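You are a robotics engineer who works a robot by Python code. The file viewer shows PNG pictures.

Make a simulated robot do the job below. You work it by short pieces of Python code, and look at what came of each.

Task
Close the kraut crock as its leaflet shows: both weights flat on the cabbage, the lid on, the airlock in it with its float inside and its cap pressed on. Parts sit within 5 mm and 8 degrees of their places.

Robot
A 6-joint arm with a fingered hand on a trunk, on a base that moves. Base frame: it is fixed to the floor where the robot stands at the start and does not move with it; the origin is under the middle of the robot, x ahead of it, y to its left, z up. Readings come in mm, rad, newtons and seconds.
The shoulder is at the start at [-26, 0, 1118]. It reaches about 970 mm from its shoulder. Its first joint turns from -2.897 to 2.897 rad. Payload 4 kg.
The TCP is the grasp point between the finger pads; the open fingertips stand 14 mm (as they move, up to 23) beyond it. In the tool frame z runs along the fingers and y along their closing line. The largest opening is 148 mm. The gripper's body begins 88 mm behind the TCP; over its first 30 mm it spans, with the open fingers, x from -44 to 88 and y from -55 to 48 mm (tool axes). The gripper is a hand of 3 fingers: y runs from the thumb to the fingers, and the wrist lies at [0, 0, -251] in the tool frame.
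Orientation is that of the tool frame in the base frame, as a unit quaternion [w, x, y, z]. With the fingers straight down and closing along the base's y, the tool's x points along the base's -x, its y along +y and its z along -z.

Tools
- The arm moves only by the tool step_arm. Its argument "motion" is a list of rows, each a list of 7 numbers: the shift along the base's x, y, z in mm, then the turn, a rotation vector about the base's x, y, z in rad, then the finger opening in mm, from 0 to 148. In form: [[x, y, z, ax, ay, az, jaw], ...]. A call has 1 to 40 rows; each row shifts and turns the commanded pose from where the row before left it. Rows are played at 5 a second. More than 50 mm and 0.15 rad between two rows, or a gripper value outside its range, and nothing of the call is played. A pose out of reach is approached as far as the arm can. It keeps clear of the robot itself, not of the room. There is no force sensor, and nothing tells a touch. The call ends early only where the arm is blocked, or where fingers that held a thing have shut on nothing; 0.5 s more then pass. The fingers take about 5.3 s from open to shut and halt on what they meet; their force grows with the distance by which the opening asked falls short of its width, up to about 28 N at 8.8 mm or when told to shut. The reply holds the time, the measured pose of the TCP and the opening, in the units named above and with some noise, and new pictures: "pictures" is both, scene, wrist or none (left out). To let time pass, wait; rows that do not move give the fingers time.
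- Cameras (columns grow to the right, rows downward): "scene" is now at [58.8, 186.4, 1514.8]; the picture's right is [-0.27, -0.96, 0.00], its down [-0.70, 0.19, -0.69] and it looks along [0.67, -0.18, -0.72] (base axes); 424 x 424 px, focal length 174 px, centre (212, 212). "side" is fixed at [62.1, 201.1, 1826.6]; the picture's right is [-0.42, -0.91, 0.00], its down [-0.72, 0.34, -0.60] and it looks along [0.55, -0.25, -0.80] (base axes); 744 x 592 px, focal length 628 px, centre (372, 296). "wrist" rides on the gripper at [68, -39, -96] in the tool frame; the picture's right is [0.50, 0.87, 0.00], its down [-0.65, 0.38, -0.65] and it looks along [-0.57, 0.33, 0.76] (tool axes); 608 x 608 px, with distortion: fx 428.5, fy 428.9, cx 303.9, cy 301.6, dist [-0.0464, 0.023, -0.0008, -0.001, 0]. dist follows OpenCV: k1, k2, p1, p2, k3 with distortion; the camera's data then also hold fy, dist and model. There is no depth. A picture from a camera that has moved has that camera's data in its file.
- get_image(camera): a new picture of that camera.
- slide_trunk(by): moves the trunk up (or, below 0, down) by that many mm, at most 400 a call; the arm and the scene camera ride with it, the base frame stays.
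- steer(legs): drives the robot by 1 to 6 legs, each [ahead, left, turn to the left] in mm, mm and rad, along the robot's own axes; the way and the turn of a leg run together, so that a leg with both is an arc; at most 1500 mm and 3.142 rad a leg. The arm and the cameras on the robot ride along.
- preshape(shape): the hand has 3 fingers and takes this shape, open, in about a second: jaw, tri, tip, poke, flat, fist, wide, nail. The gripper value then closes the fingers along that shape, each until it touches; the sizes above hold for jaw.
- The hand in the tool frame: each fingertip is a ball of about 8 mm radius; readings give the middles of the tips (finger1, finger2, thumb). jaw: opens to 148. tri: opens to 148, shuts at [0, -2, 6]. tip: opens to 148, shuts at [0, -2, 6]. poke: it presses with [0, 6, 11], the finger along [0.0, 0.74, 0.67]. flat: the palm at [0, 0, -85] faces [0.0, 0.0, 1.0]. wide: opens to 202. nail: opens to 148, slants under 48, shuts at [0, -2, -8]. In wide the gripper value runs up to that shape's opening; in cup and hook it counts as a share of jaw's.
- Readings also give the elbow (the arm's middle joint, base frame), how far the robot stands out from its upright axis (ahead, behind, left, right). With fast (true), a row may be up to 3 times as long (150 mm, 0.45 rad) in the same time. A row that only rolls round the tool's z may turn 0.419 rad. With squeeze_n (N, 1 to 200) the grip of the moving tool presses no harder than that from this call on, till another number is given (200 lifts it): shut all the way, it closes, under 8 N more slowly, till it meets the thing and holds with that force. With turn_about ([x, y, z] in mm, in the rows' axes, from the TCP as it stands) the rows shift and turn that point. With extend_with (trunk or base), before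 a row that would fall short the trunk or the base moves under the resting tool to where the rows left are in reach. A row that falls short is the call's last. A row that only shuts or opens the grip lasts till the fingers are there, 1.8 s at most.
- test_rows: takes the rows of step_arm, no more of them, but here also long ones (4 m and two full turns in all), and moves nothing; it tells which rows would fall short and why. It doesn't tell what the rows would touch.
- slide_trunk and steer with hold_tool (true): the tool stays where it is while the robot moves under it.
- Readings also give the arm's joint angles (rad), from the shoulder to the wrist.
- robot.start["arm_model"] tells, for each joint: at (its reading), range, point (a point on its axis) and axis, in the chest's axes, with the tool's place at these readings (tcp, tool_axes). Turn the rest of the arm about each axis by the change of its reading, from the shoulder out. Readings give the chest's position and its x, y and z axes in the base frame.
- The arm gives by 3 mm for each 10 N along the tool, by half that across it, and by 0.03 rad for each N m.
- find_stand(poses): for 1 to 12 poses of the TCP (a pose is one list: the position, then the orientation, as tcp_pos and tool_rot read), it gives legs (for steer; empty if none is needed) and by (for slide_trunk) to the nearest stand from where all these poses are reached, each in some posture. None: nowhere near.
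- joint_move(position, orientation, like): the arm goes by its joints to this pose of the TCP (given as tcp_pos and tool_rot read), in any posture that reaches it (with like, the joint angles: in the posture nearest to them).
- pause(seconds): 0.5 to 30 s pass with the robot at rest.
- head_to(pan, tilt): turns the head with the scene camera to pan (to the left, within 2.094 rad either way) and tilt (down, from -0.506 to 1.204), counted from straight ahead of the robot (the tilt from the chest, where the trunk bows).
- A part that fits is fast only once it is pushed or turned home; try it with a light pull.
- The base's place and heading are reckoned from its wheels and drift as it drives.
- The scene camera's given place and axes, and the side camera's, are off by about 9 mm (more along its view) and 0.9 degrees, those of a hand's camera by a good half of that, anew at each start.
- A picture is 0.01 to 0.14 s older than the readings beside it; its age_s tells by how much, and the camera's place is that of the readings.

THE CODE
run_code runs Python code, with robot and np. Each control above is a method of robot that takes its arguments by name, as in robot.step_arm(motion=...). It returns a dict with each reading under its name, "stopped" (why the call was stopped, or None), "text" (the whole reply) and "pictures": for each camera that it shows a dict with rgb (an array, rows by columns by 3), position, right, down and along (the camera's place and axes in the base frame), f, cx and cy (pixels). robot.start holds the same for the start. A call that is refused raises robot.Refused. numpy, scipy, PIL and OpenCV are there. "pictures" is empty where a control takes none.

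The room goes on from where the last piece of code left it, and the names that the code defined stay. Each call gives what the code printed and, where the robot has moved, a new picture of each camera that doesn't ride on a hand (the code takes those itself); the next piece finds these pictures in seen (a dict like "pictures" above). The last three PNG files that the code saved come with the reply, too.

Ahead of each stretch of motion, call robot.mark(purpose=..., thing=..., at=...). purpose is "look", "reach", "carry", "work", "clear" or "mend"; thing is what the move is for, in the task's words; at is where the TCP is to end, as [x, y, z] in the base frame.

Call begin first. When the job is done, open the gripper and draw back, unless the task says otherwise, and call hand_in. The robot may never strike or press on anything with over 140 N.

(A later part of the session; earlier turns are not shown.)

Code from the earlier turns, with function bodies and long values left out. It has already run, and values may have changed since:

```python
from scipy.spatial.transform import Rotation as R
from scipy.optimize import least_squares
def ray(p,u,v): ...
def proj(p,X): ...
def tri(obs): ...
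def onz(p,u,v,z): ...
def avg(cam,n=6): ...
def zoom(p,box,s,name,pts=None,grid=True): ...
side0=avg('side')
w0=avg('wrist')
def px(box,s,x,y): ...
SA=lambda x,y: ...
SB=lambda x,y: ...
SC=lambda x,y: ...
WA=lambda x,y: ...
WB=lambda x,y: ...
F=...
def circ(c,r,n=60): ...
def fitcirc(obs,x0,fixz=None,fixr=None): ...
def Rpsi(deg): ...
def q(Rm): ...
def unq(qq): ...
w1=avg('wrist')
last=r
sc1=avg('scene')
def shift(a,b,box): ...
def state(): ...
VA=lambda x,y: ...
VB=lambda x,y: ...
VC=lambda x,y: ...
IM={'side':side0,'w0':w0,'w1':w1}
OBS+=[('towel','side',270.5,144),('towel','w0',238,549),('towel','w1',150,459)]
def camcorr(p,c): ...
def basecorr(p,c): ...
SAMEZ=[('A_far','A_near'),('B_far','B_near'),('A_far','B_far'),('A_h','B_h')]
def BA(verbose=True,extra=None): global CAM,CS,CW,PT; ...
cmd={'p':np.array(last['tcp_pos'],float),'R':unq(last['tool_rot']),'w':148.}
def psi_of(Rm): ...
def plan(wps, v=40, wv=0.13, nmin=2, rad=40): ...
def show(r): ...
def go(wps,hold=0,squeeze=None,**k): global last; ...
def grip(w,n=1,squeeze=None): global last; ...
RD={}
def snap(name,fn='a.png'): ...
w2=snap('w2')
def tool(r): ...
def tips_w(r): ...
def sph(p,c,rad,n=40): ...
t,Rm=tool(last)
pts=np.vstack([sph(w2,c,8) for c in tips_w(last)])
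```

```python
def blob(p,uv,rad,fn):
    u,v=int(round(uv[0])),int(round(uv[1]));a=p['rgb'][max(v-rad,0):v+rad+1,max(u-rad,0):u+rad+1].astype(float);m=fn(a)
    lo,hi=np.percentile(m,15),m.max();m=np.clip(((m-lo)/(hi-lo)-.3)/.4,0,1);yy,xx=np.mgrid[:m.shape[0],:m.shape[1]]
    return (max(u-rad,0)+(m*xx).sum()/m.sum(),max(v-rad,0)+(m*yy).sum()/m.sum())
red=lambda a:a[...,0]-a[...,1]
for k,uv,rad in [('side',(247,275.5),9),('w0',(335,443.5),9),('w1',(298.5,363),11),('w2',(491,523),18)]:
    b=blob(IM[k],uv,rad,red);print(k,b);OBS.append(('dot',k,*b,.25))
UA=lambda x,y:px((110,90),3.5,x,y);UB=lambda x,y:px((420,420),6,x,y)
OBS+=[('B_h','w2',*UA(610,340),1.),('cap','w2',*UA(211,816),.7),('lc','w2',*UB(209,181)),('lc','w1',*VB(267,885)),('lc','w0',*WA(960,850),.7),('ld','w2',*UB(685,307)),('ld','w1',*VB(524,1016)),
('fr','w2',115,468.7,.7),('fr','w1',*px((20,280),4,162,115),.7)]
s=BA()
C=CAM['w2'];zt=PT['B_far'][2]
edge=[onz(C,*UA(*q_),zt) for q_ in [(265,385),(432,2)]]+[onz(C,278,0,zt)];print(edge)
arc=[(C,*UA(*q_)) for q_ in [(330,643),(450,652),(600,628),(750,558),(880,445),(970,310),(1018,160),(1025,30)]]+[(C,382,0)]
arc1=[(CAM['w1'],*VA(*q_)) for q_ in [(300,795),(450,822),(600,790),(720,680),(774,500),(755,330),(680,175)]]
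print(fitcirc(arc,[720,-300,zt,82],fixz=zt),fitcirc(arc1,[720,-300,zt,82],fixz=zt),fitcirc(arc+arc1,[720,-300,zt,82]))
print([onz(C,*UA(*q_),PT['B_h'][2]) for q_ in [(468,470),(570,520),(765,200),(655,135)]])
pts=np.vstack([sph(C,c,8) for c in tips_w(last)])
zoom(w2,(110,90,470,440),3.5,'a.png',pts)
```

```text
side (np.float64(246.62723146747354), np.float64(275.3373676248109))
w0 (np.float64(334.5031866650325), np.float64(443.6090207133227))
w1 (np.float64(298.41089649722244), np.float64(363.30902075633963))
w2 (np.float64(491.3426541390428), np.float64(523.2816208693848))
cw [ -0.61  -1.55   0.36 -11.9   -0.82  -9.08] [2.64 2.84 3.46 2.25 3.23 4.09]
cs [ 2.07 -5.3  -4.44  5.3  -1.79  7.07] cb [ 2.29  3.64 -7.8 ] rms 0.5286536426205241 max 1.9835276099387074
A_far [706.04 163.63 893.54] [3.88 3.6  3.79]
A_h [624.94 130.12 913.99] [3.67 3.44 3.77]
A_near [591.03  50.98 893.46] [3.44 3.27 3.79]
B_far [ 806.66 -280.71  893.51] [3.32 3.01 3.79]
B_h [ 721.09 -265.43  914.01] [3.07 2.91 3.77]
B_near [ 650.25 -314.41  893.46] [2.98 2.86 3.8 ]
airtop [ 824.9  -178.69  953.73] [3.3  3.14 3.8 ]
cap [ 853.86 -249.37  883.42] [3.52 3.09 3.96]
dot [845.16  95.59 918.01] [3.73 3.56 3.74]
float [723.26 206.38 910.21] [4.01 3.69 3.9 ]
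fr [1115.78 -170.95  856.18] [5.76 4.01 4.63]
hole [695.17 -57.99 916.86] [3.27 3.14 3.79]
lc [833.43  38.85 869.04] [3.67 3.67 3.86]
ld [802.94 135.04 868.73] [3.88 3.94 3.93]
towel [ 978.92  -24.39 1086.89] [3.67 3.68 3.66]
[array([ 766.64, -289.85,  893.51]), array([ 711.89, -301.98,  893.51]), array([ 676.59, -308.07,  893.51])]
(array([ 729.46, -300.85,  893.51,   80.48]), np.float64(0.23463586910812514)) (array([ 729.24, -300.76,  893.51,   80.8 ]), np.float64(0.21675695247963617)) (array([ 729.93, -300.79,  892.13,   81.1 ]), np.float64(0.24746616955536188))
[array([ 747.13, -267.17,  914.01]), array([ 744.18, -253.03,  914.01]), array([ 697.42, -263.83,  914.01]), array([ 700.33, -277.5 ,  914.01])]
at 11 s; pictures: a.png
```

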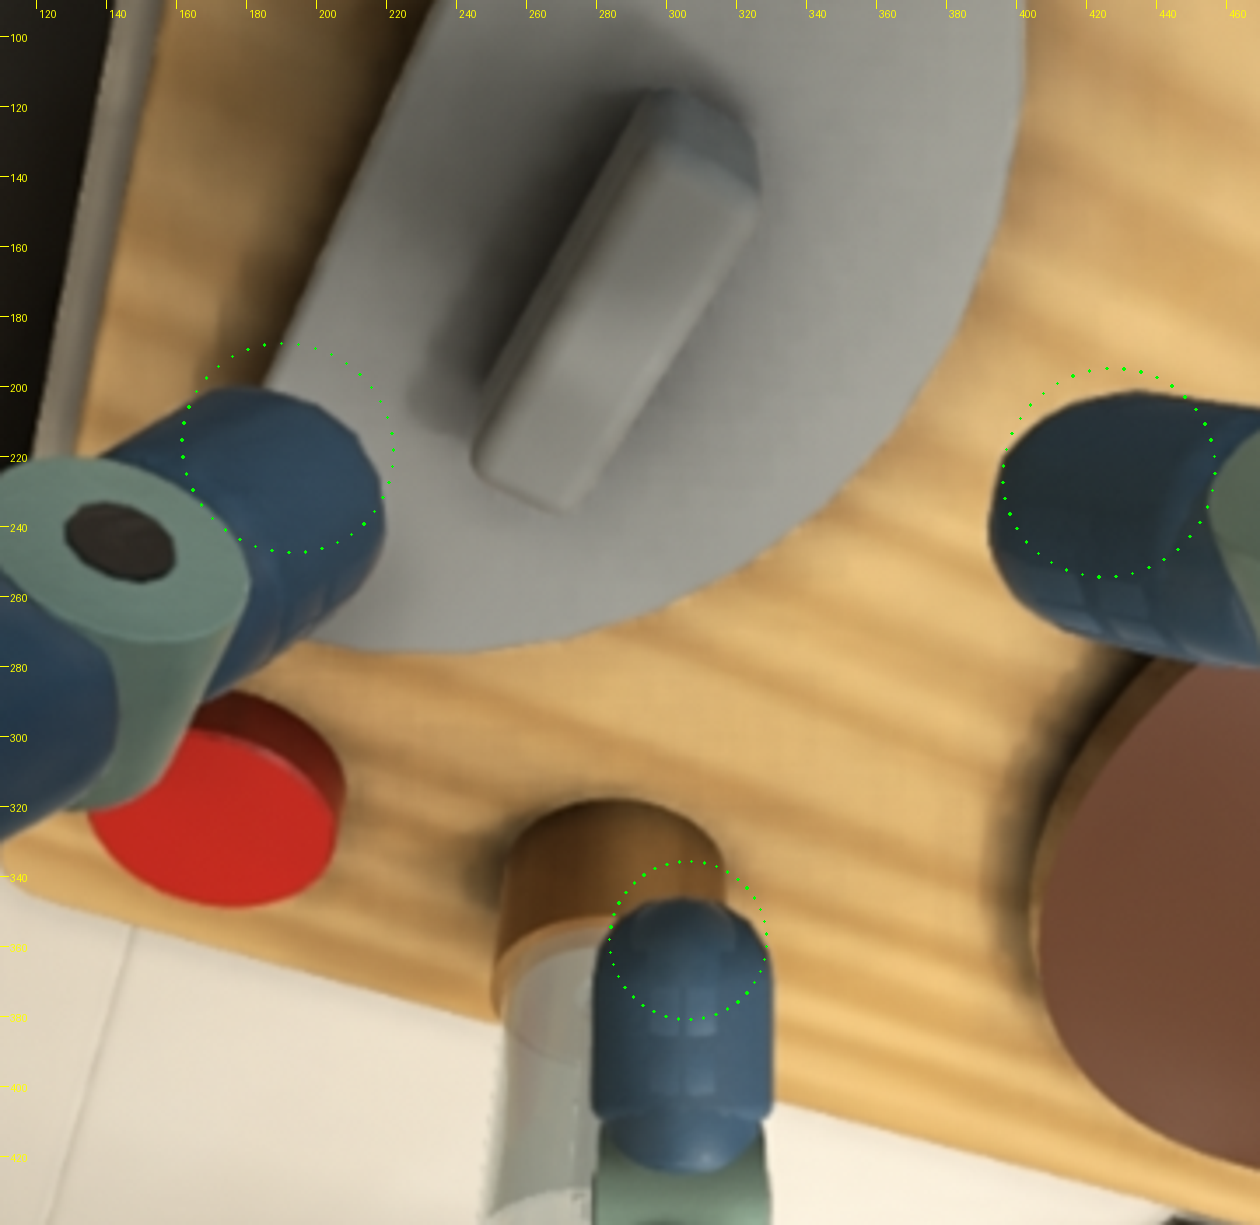

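```python
r=robot.pause(seconds=0.5);show(r);p=robot.get_image(camera='wrist')['pictures']['wrist'];t,Rm=tool(r);print(p['position'],(p['position']-t)@Rm)
t,Rm=tool(robot.start);print((w0['position']-t)@Rm)
last=r
w2b=avg('wrist');print(shift(w2,w2b,(220,100,380,260)),shift(w2,w2b,(400,190,540,280)))
C=camcorr(w0,CW)
pts=np.vstack([sph(C,c,8) for c in tips_w(robot.start)])
zoom(w1,(0,80,608,500),2.3,'a.png',pts)
C=camcorr(w2b,CW)
pts=np.vstack([sph(C,c,8) for c in tips_w(last)])
zoom(w2b,(110,90,470,440),3.5,'b.png',pts)
```

```text
t 11.5 tcp [ 713.2 -258.9  980.7] cmd [ 716. -260.  980.] psi 11.93 z [-1.8 -2.2] w 61.9 [[33.8, 19.9, 6.0], [-32.4, 19.6, 6.1], [0.9, -39.0, 5.8]] q [0.696, 0.539, 0.0, 1.52, 0.103, 0.979, -2.122] chest [141.8, -122.7, 1122.1]  
[ 656.  -311.9 1078.6] [ 67.14 -40.2  -97.68]
[ 67.68 -39.06 -95.6 ]
[ 0.1  -0.12] [11.57 -4.79]
at 11 s; pictures: scene, side, a.png, b.png
```

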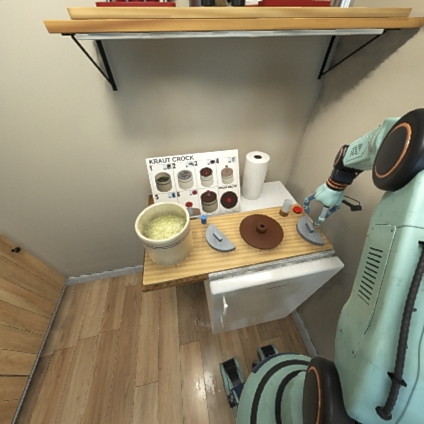

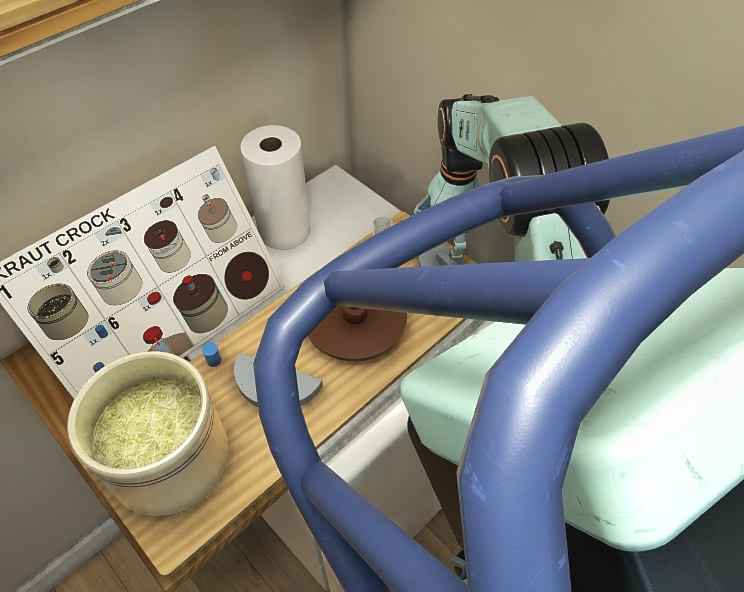

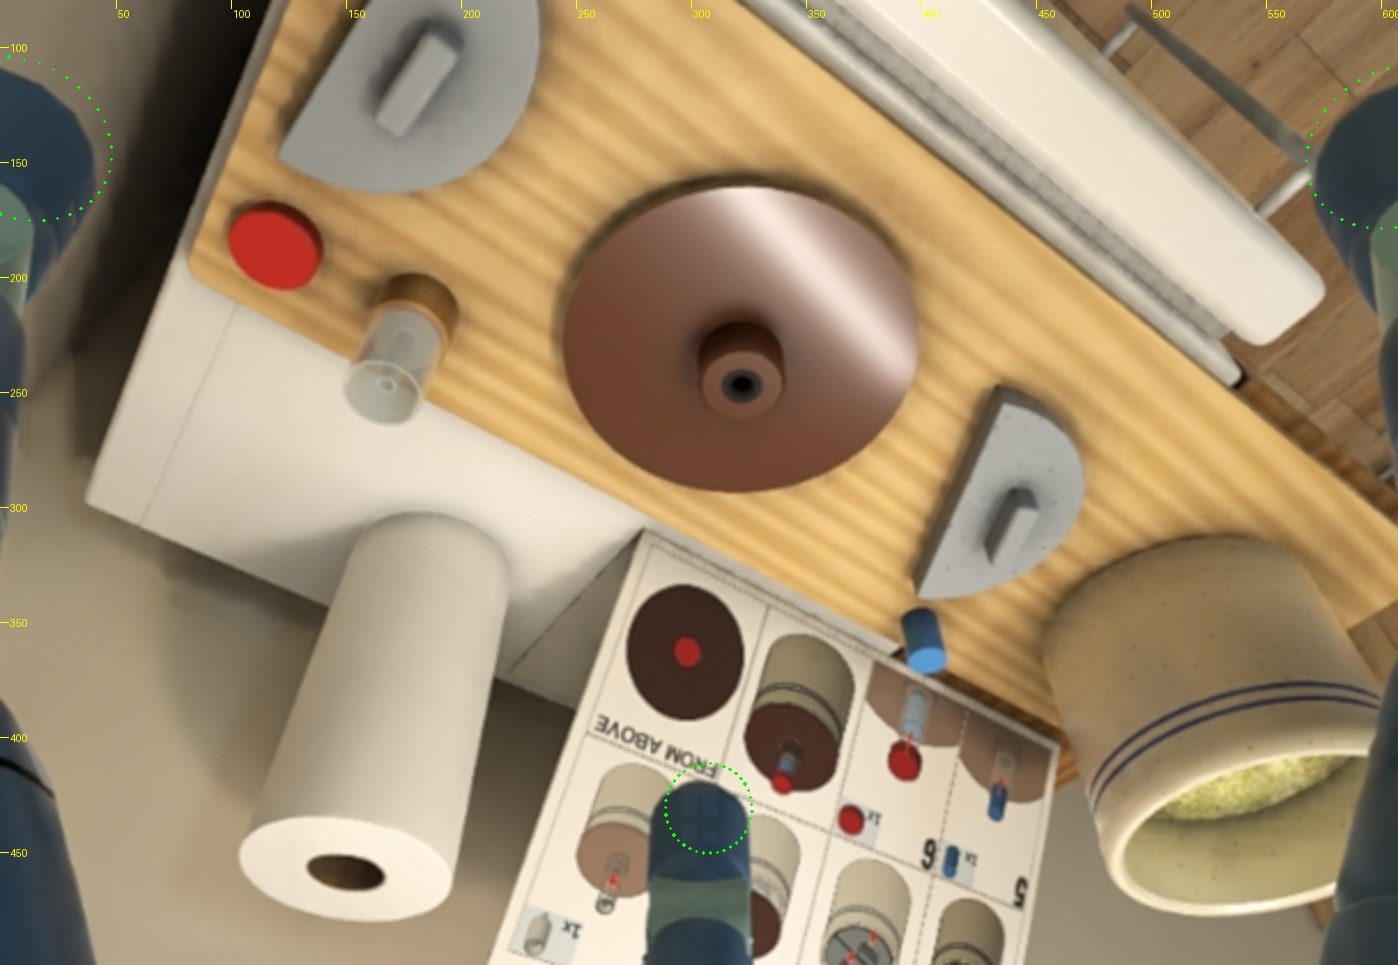

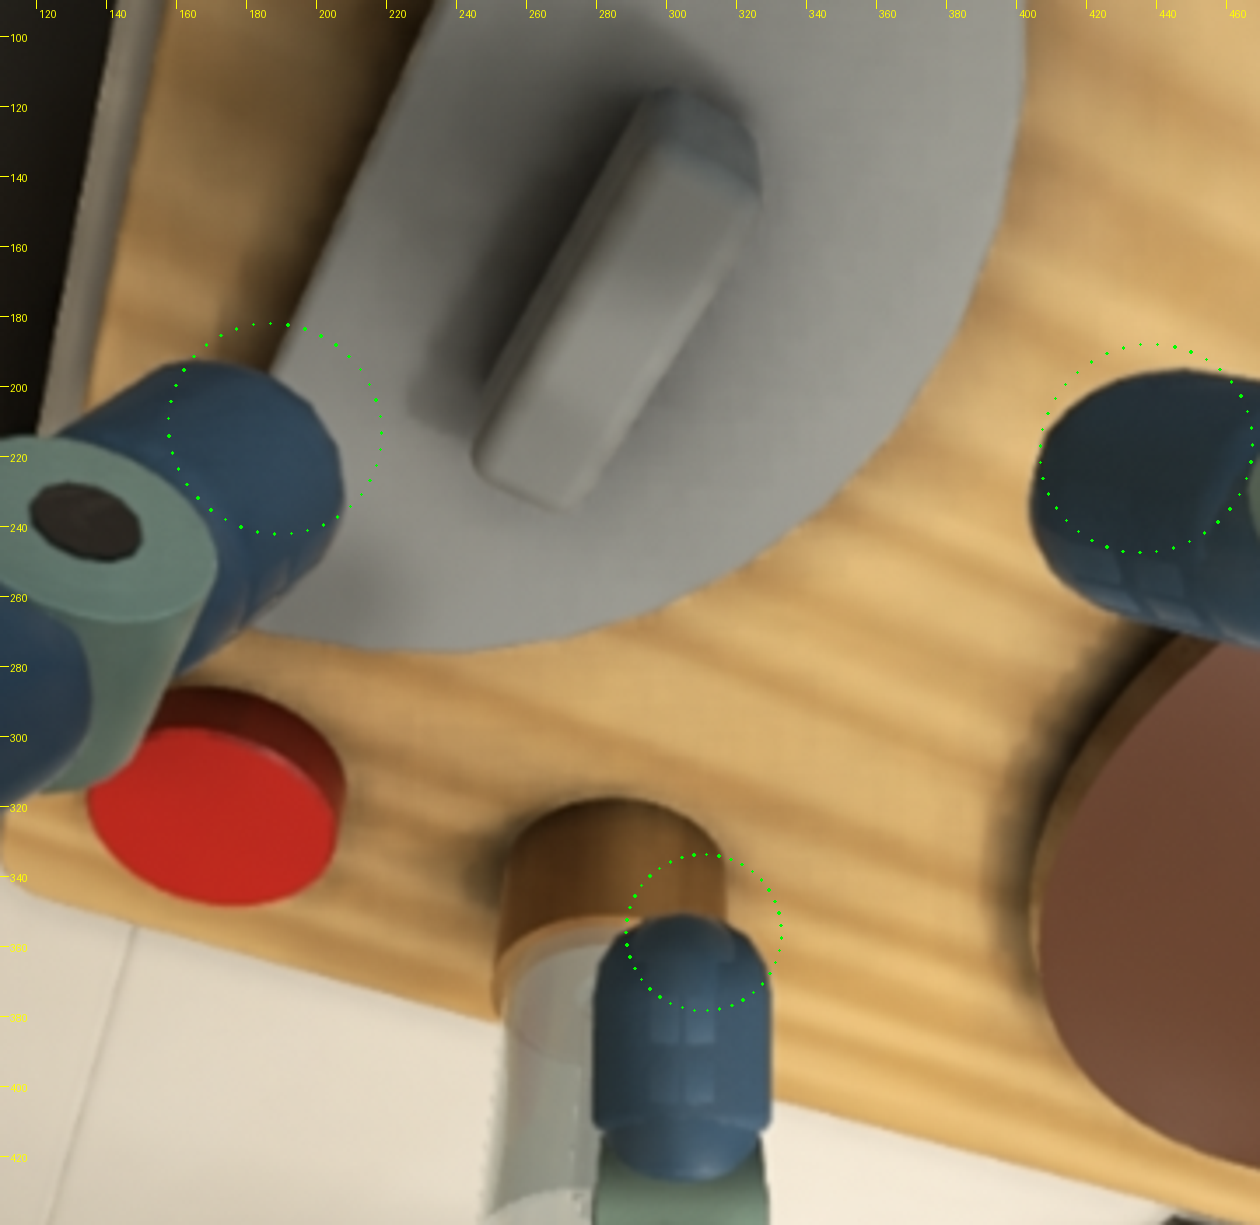

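```python
cmd['p']=np.array(last['tcp_pos'],float)
CAMT=np.array([67.68,-39.06,-95.6])
RCT=np.array([[0.5,0.86603,0],[-0.6546,0.37793,-0.6547],[-0.56699,0.32735,0.75588]]).T
def ctool(p):
    Rm=np.array([p['right'],p['down'],p['along']]).T@RCT.T;U,_,Vt=np.linalg.svd(Rm);Rm=U@Vt
    return p['position']-Rm@CAMT,Rm
r=go([([719.2,-260.2,945],Rpsi(12),50),([719.2,-260.2,907.5],Rpsi(12),42)],v=20)
r=grip(10,2,squeeze=200)
w3=snap('w3');print(ctool(w3))
```

```text
t 13.1 tcp [ 719.3 -260.   907.9] cmd [ 719.2 -260.2  907.5] psi 11.93 z [-1.8 -2.2] w 41.6 [[25.6, 13.8, 5.7], [-25.2, 13.2, 5.2], [0.2, -29.0, 5.9]] q [0.681, 0.66, 0.0, 1.532, 0.113, 0.845, -2.126] chest [141.7, -122.7, 1122.1]  
t 14.6 tcp [ 719.3 -260.1  908.1] cmd [ 719.2 -260.2  907.5] psi 11.93 z [-1.8 -2.2] w 9.3 [[8.9, 5.3, 5.0], [-9.2, 5.3, 4.7], [0.5, -12.0, 4.9]] q [0.682, 0.66, 0.0, 1.534, 0.113, 0.845, -2.126] chest [141.8, -122.7, 1122.1]  
(array([ 719.79, -259.85,  908.94]), array([[-0.98, -0.21, -0.  ],
       [-0.21,  0.98, -0.  ],
       [ 0.  , -0.  , -1.  ]]))
at 15 s; pictures: scene, side, a.png
```

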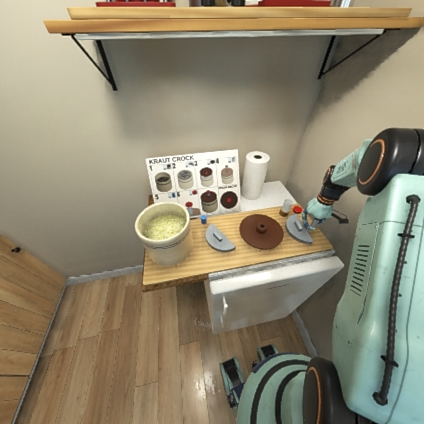

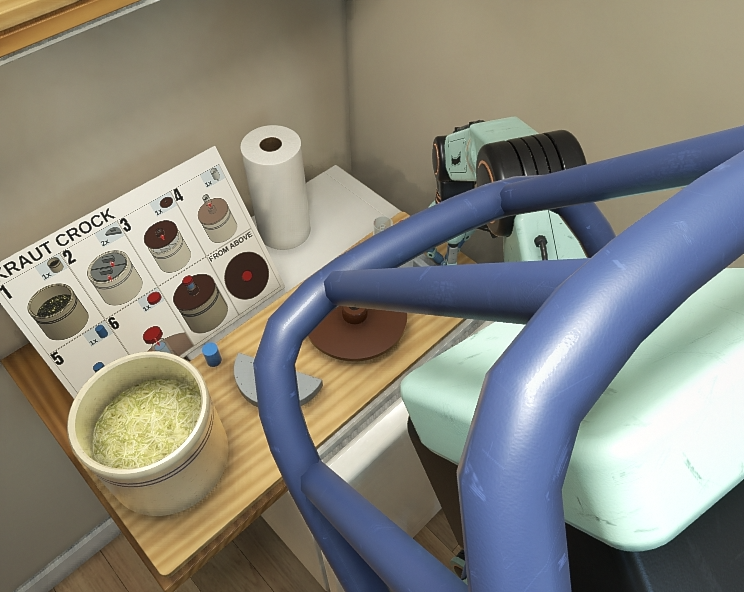

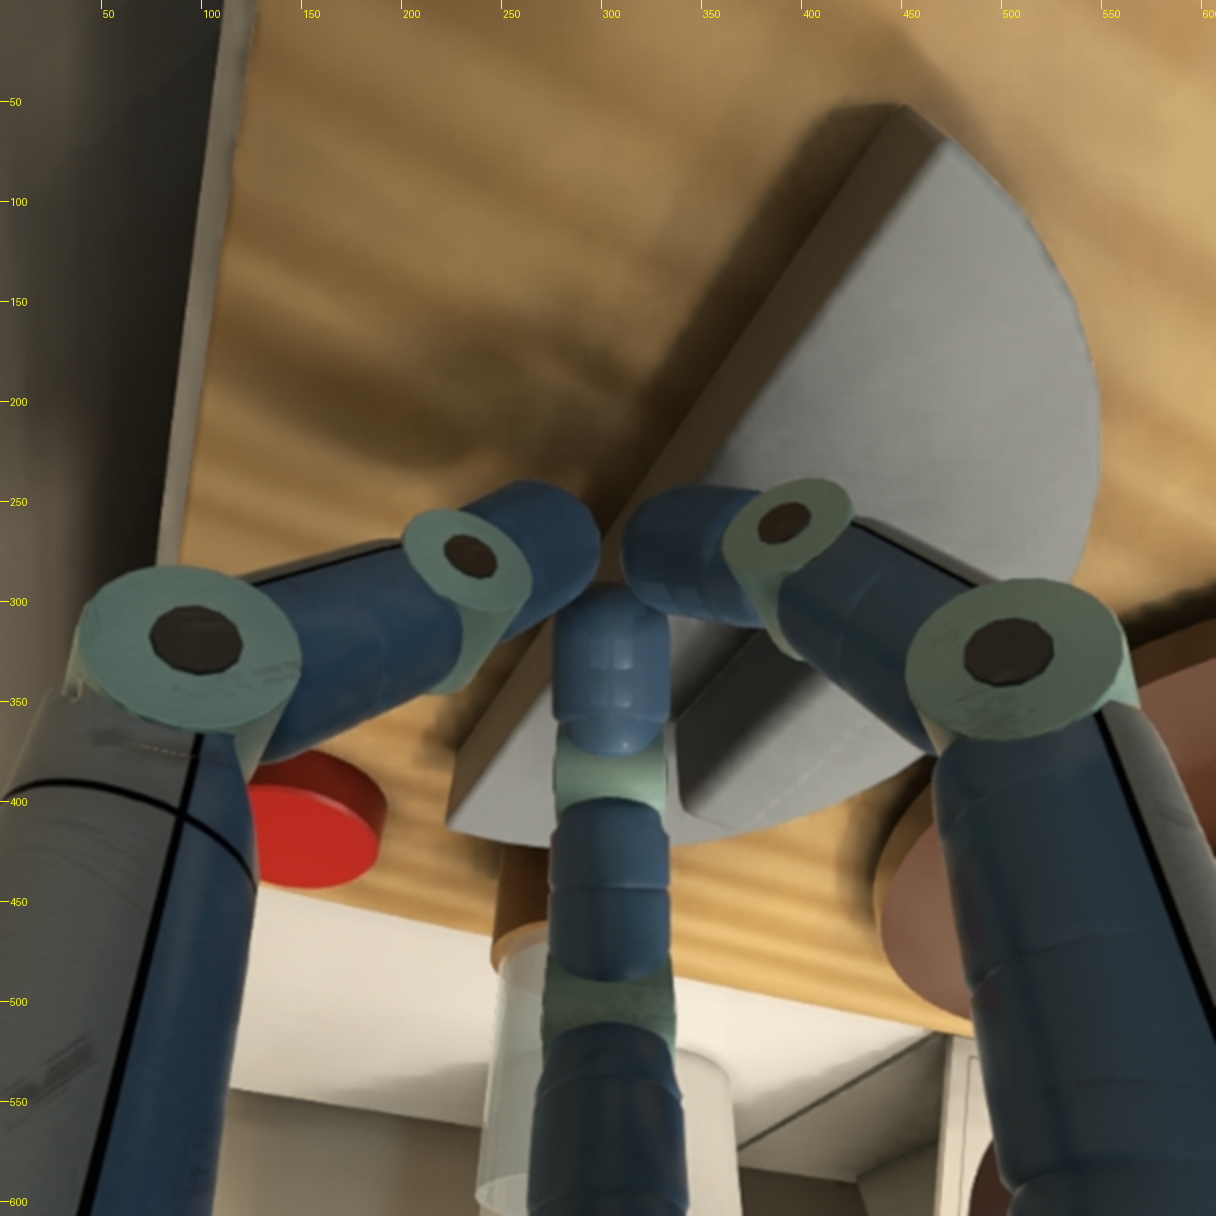

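```python
C=camcorr(w3,CW)
zt=PT['B_far'][2]
print('corners',onz(C,473,69,zt),onz(C,222.5,413,zt))
print('len',np.linalg.norm(onz(C,473,69,zt)-onz(C,222.5,413,zt)))
for z in [870,875,880]: print('bottom corner',onz(C,451,51,z))
print('handle',onz(C,342,406,914),onz(C,338,361,zt),onz(C,364,417,914))
print('cap',proj(C,PT['cap']))
pts=np.vstack([sph(C,c,8) for c in tips_w(last)]+[proj(C,circ(PT['cap'],21)),proj(C,circ(PT['airtop'],18))])
zoom(w3,(100,220,480,608),3.2,'a.png',pts)
sc3=avg('scene');zoom(sc3,(230,170,360,260),9,'b.png');zoom(sc1,(230,170,360,260),9,'c.png')
print(last['text'])
```

```text
corners [ 653.5  -267.89  893.51] [ 807.39 -230.29  893.51]
len 158.42419174077142
bottom corner [ 653.34 -266.64  870.  ]
bottom corner [ 653.65 -268.37  875.  ]
bottom corner [ 653.97 -270.1   880.  ]
handle [ 747.62 -217.03  914.  ] [ 747.48 -217.71  893.51] [ 746.95 -206.16  914.  ]
cap [[140.65 419.46]]
clock: 14.6
tcp_pos: [719.3, -260.1, 908.1]
tool_rot: [-0.001, -0.104, 0.995, -0.001]
width: 9.3
shape: jaw
fingertips: [[8.9, 5.3, 5.0], [-9.2, 5.3, 4.7], [0.5, -12.0, 4.9]]
joint angles: [0.682, 0.66, 0.0, 1.534, 0.113, 0.845, -2.126]
elbow: [453.8, -167.2, 1361.2]
joints allow a turn about the tool's z of: [5.061, -0.873]
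trunk travel left (down, up): [-268.0, 48.0]
robot x, y, heading: [194.6, -97.3, 0.409]
stands out: [480.0, 282.0, 352.0, 414.0]
chest position: [141.8, -122.7, 1122.1]
chest axes: [[0.9094, 0.3919, -0.139], [-0.3958, 0.9184, 0.0], [0.1276, 0.055, 0.9903]]
head pan, tilt: [-0.269, 0.806]
at 15 s; pictures: a.png, b.png, c.png
```

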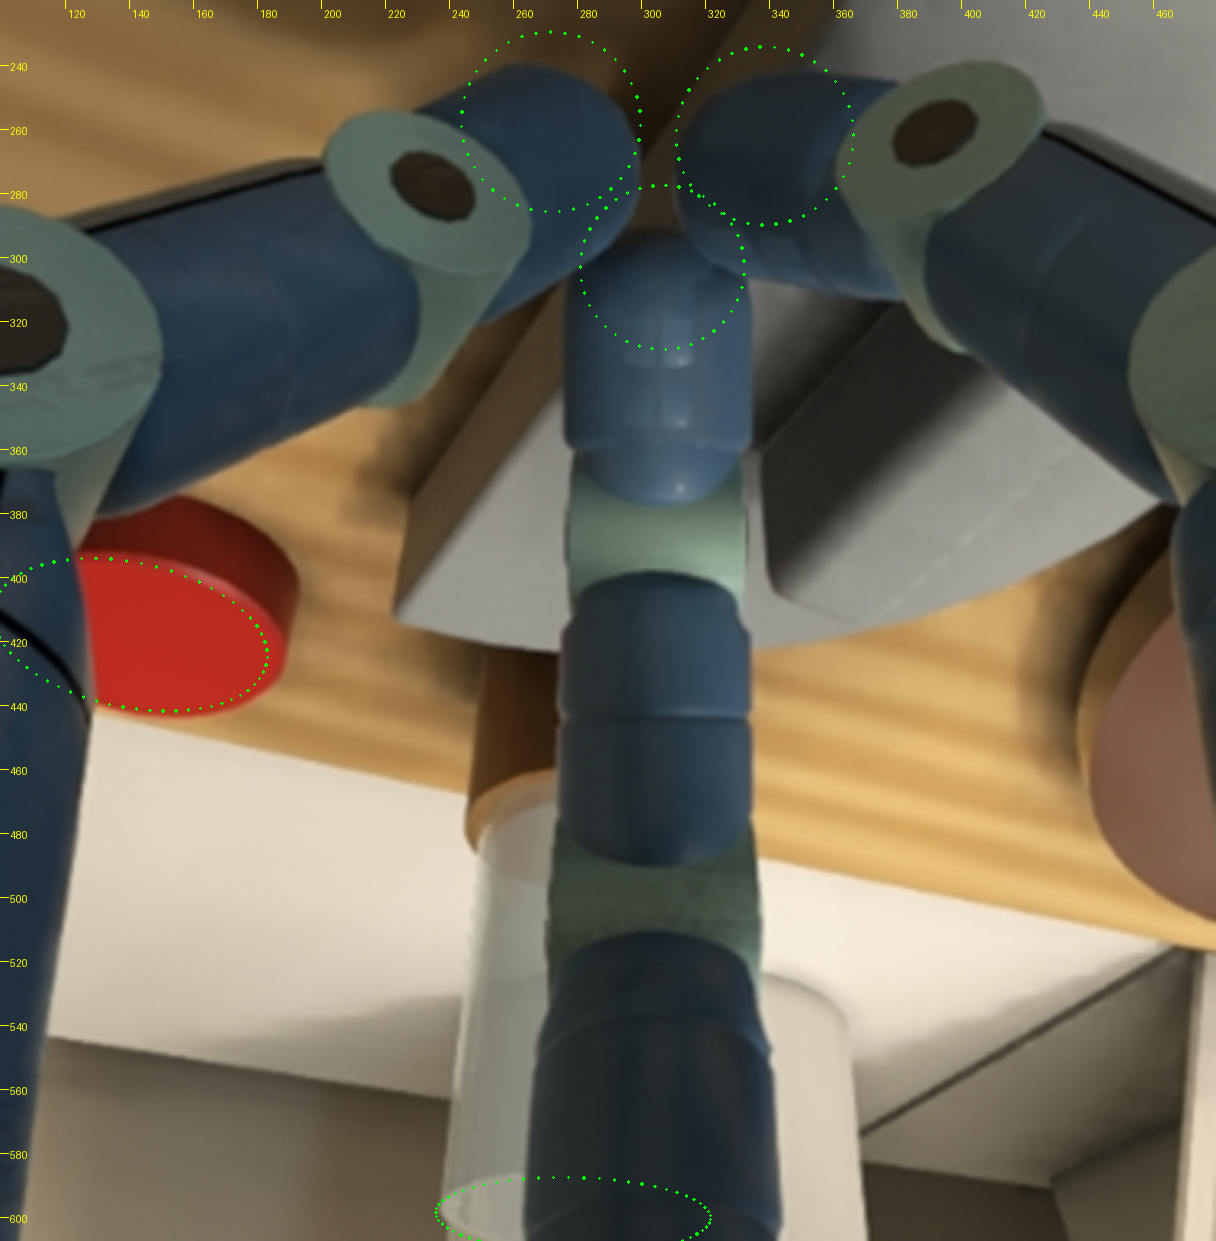

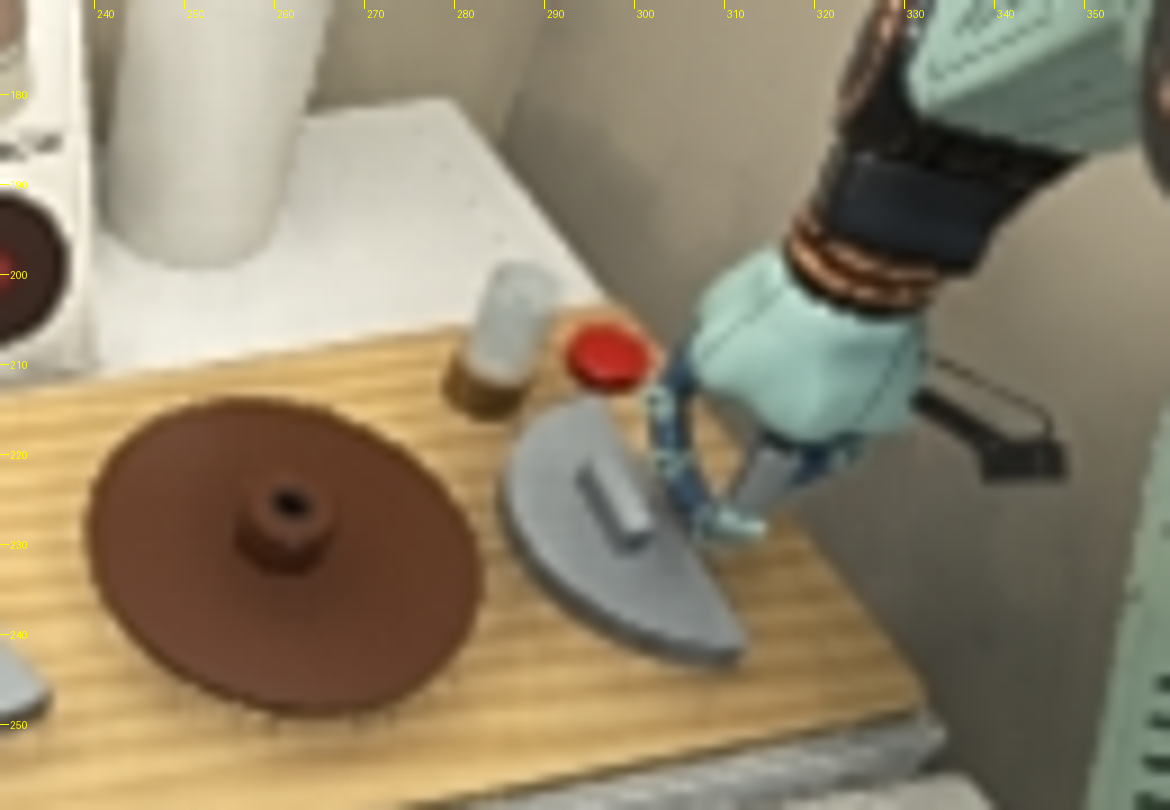

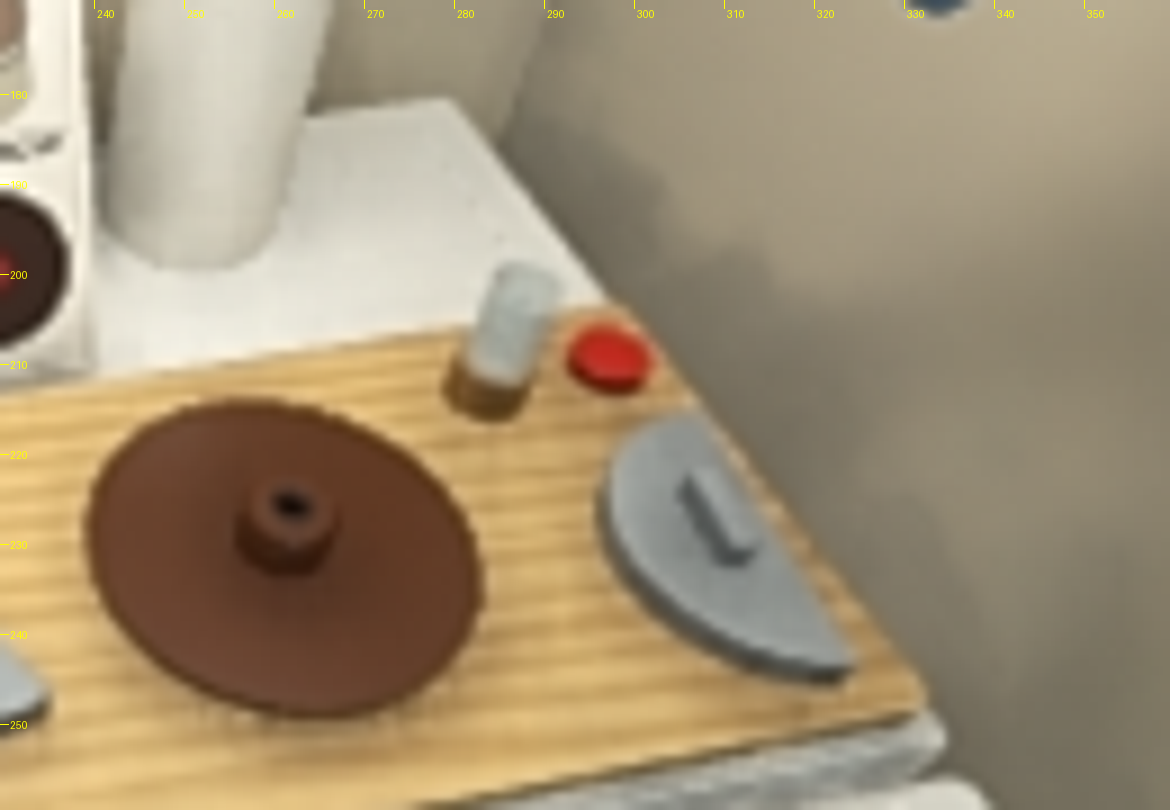

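```python
cmd['p']=ctool(w3)[0]
robot.mark(purpose='mend',thing='first weight',at=[721.4,-211.5,908.6])
r=go([([719.8,-259.8,948],Rpsi(12.5),30),([721.4,-211.5,948],Rpsi(13.7),46)],v=16,rad=15)
w4=snap('w4');print(ctool(w4)[0])
```

```text
t 16.8 tcp [ 721.7 -211.6  947.6] cmd [ 721.4 -211.5  948. ] psi 13.78 z [4.  0.5] w 46.5 [[26.3, 15.0, 5.9], [-26.8, 15.9, 5.5], [-0.4, -31.1, 6.4]] q [0.604, 0.572, 0.0, 1.557, 0.099, 0.897, -2.066] chest [141.8, -122.7, 1122.1]  
[ 722.62 -211.56  947.21]
at 17 s; pictures: scene, side, a.png
```

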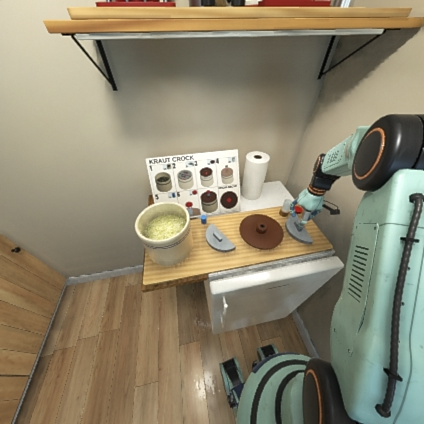

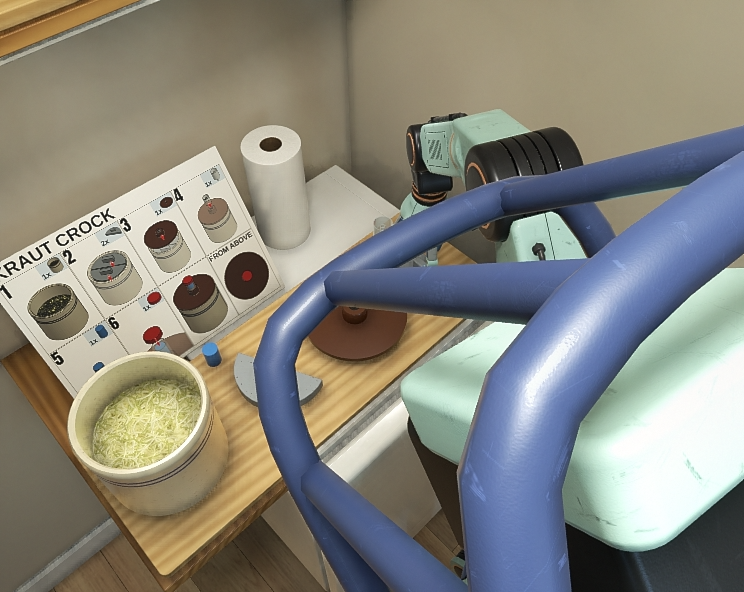

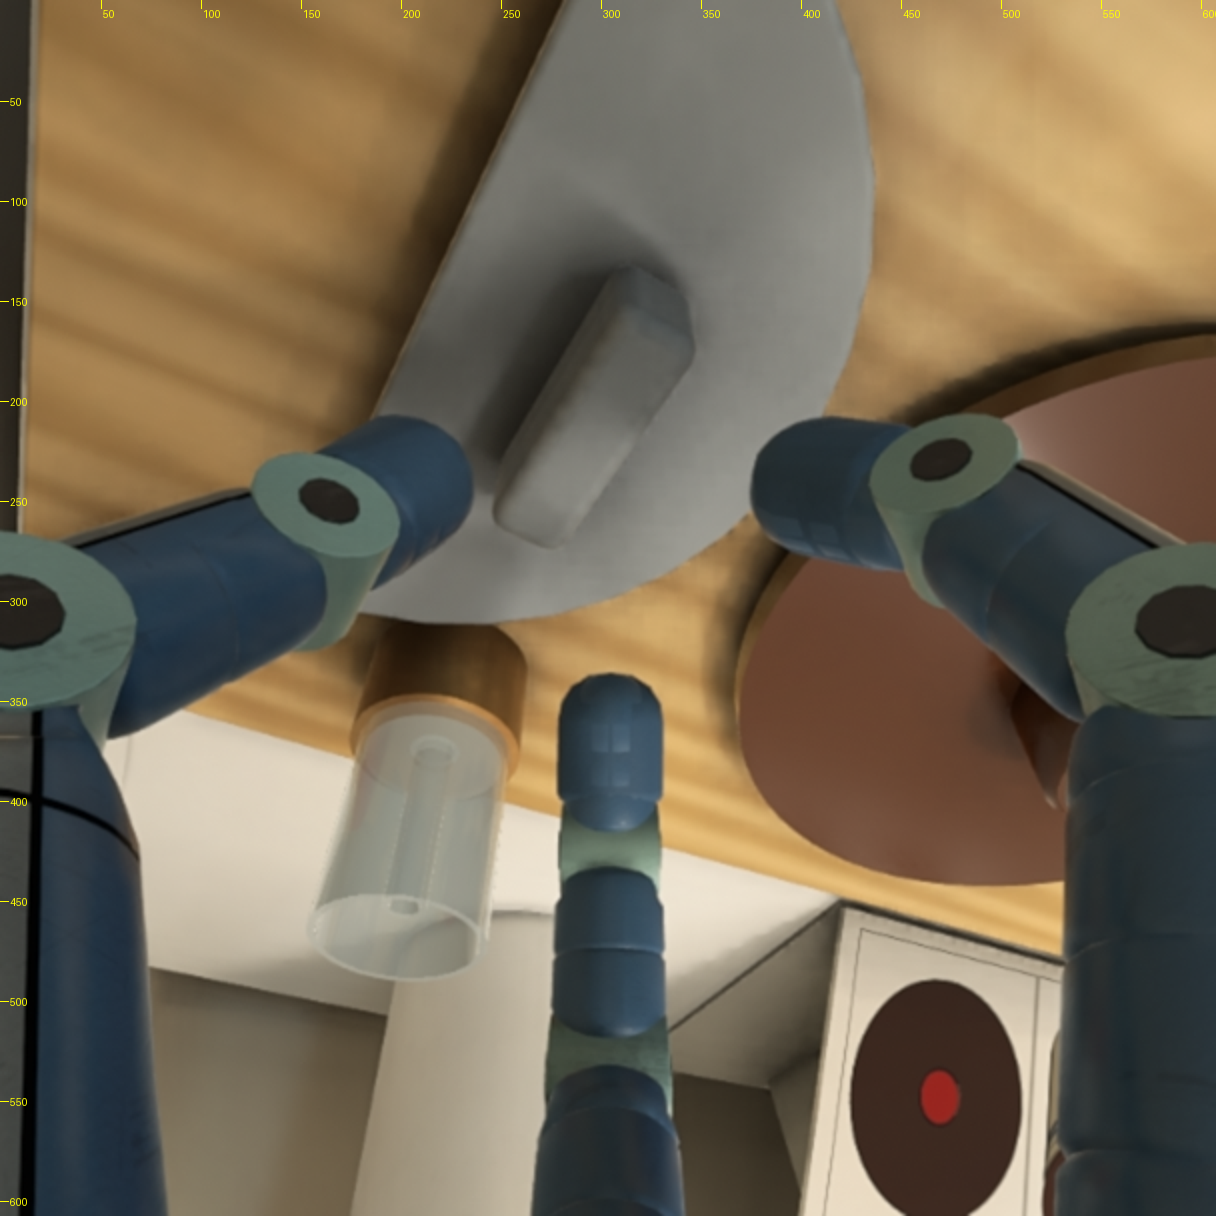

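```python
OBS.append(('dot','w4',*blob(w4,(470,548),20,red),.25))
OBS+=[('lc','w4',430.2,463.5),('ld','w4',519.3,488.3),('lc','w3',482.5,535.5,1.)]
s=BA()
C=CAM['w4']
hc=np.array([onz(C,u,v,PT['B_h'][2]) for u,v in [(245,260),(278,276),(348,178),(313,158)]]);print(hc,hc.mean(0))
arc=[(C,u,v) for u,v in [(190,307),(235,311.5),(290,303),(340,283),(420,188),(436,110),(432,55),(418,2)]]
print(fitcirc(arc,[720,-250,zt,82],fixz=PT['B_far'][2]),[onz(C,u,v,PT['B_far'][2]) for u,v in [(189,207),(285,0)]])
zoom(w4,(130,295,290,505),6,'a.png')
```

```text
cw [ -1.    -1.46   0.44 -11.04   0.01 -10.66] [2.66 2.82 3.45 2.17 2.92 4.02]
cs [ 2.6  -4.73 -4.07  5.38 -2.33  5.16] cb [ 2.44  3.23 -7.93] rms 0.6512947935742817 max 4.226819151640257
A_far [705.41 163.22 893.09] [3.67 3.56 3.69]
A_h [624.41 129.63 913.55] [3.51 3.4  3.68]
A_near [590.66  50.47 893.01] [3.31 3.24 3.69]
B_far [ 807.   -280.86  893.07] [3.23 3.02 3.69]
B_h [ 721.37 -265.67  913.58] [3.02 2.92 3.68]
B_near [ 650.6  -314.84  893.03] [2.95 2.87 3.7 ]
airtop [ 825.01 -178.73  953.31] [3.2  3.14 3.72]
cap [ 854.07 -249.43  883.06] [3.41 3.09 3.86]
dot [844.74  95.53 917.4 ] [3.5  3.53 3.63]
float [722.62 206.07 909.6 ] [3.8  3.64 3.8 ]
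fr [1115.84 -170.57  855.69] [5.65 3.96 4.55]
hole [695.   -58.28 916.44] [3.17 3.14 3.7 ]
lc [832.54  38.09 869.02] [3.44 3.64 3.72]
ld [802.08 134.12 868.84] [3.61 3.88 3.77]
towel [ 978.7   -24.1  1086.38] [3.5  3.64 3.6 ]
[[ 749.37 -217.83  913.58]
 [ 746.38 -204.12  913.58]
 [ 701.06 -214.84  913.58]
 [ 704.23 -227.48  913.58]] [ 725.26 -216.07  913.58]
(array([ 733.44, -251.14,  893.07,   79.66]), np.float64(0.18772631556732197)) [array([ 758.16, -241.79,  893.07]), array([ 682.41, -260.48,  893.07])]
at 17 s; pictures: a.png
```

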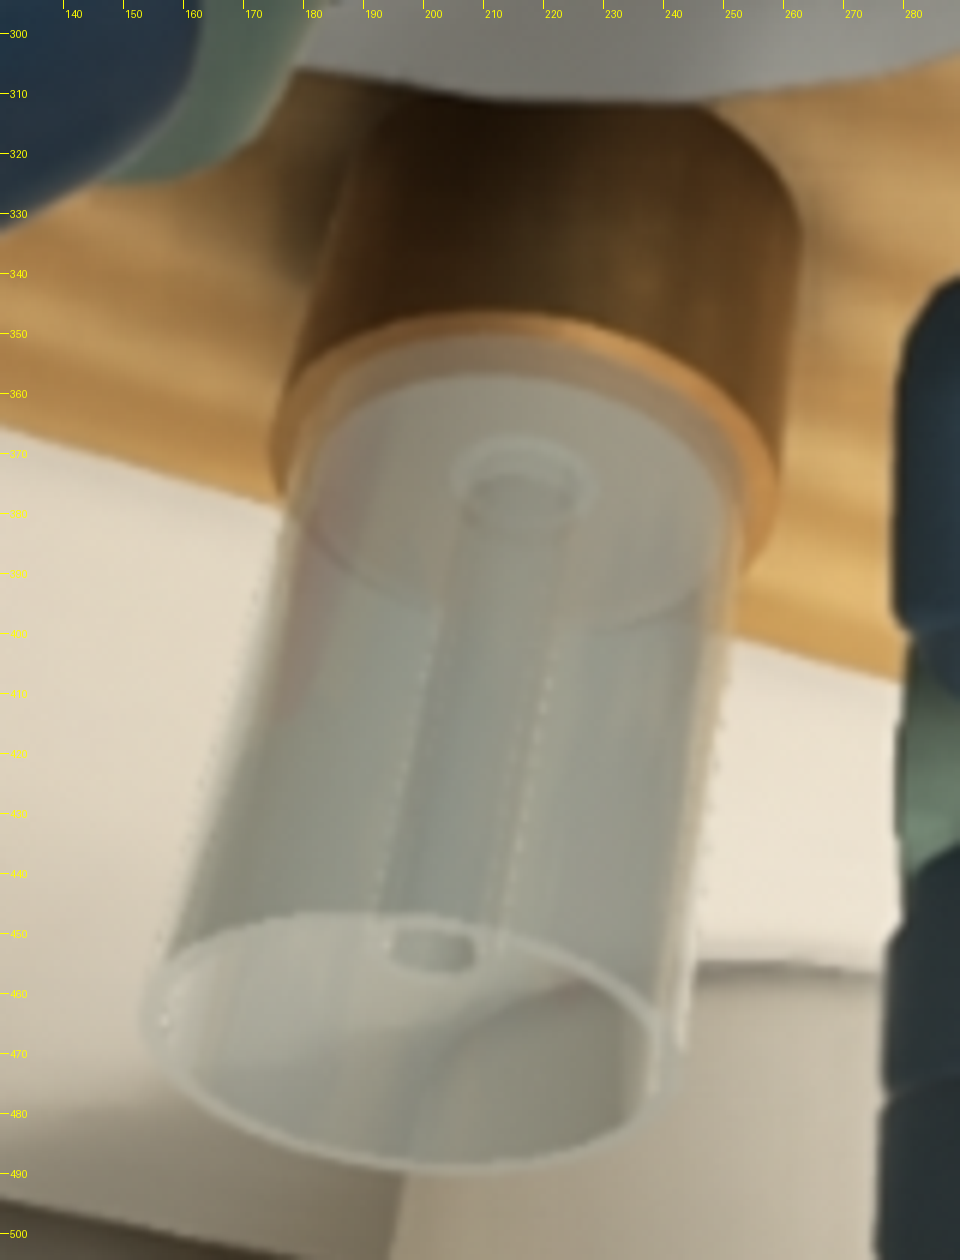

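```python
OBS=[o for o in OBS if not(o[0]=='lc' and o[1]=='w3')]
robot.mark(purpose='reach',thing='first weight',at=[722,-211.5,909])
r=go([([722.0,-211.5,909.3],Rpsi(13.7),42)],v=14)
w5=snap('w5');print(ctool(w5)[0])
```

```text
t 18.1 tcp [ 722.5 -210.6  909.3] cmd [ 722.  -211.5  909.3] psi 13.89 z [4.  0.5] w 41.1 [[24.5, 14.9, 5.3], [-25.1, 15.5, 6.2], [-0.1, -29.4, 5.8]] q [0.599, 0.634, 0.0, 1.571, 0.106, 0.822, -2.072] chest [141.8, -122.7, 1122.1]  
[ 723.7  -211.66  908.14]
at 18 s; pictures: scene, side, a.png
```

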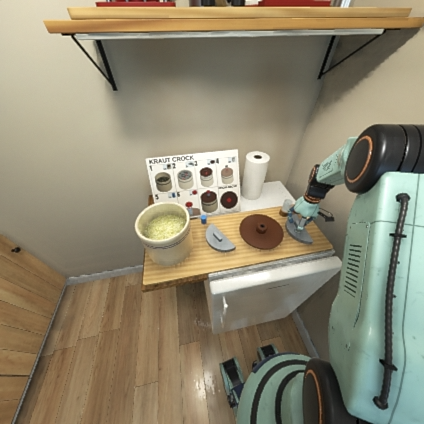

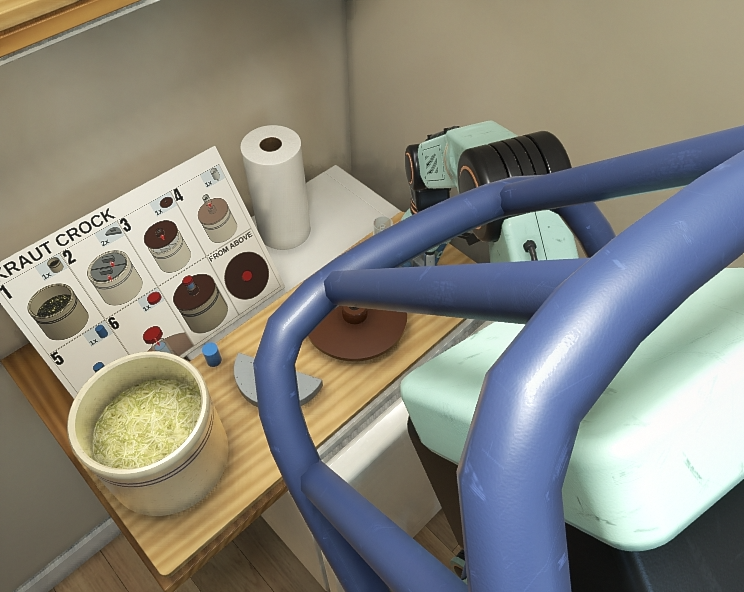

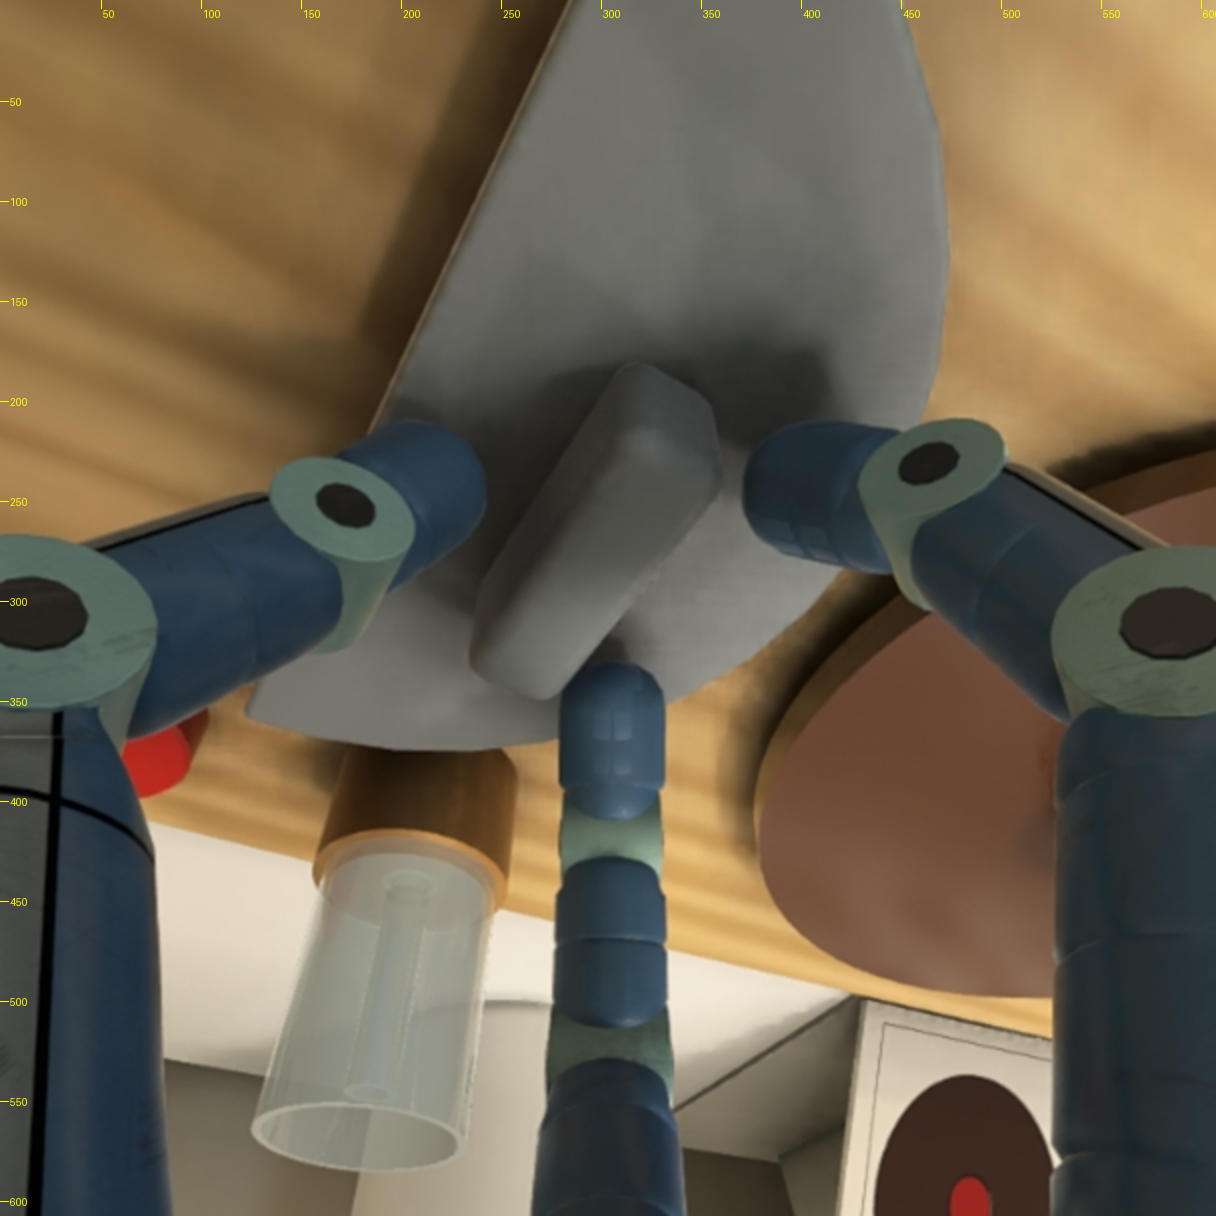

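```python
r=grip(14,1,squeeze=18)
w6=snap('w6');print(ctool(w6)[0]);print(r['text'])
```

```text
t 19.8 tcp [ 722.5 -213.8  908.3] cmd [ 722.  -211.5  909.3] psi 13.89 z [ 4.2 -1.5] w 18.5 [[9.1, 7.9, 2.5], [-7.6, 8.4, 2.6], [0.4, -18.3, 5.4]] q [0.599, 0.634, 0.0, 1.571, 0.105, 0.82, -2.072] chest [141.9, -122.6, 1122.1]  
[ 723.66 -212.93  907.4 ]
clock: 19.8
tcp_pos: [722.5, -213.8, 908.3]
tool_rot: [0.002, -0.121, 0.993, -0.001]
width: 18.5
shape: jaw
fingertips: [[9.1, 7.9, 2.5], [-7.6, 8.4, 2.6], [0.4, -18.3, 5.4]]
joint angles: [0.599, 0.634, 0.0, 1.571, 0.105, 0.82, -2.072]
elbow: [453.0, -143.9, 1367.6]
joints allow a turn about the tool's z of: [5.061, -0.873]
trunk travel left (down, up): [-268.0, 48.0]
robot x, y, heading: [194.6, -97.3, 0.409]
stands out: [501.0, 282.0, 352.0, 375.0]
chest position: [141.9, -122.6, 1122.1]
chest axes: [[0.9094, 0.3919, -0.1391], [-0.3958, 0.9184, 0.0], [0.1277, 0.0551, 0.9903]]
head pan, tilt: [-0.269, 0.806]
at 24 s; pictures: scene, side, a.png
```

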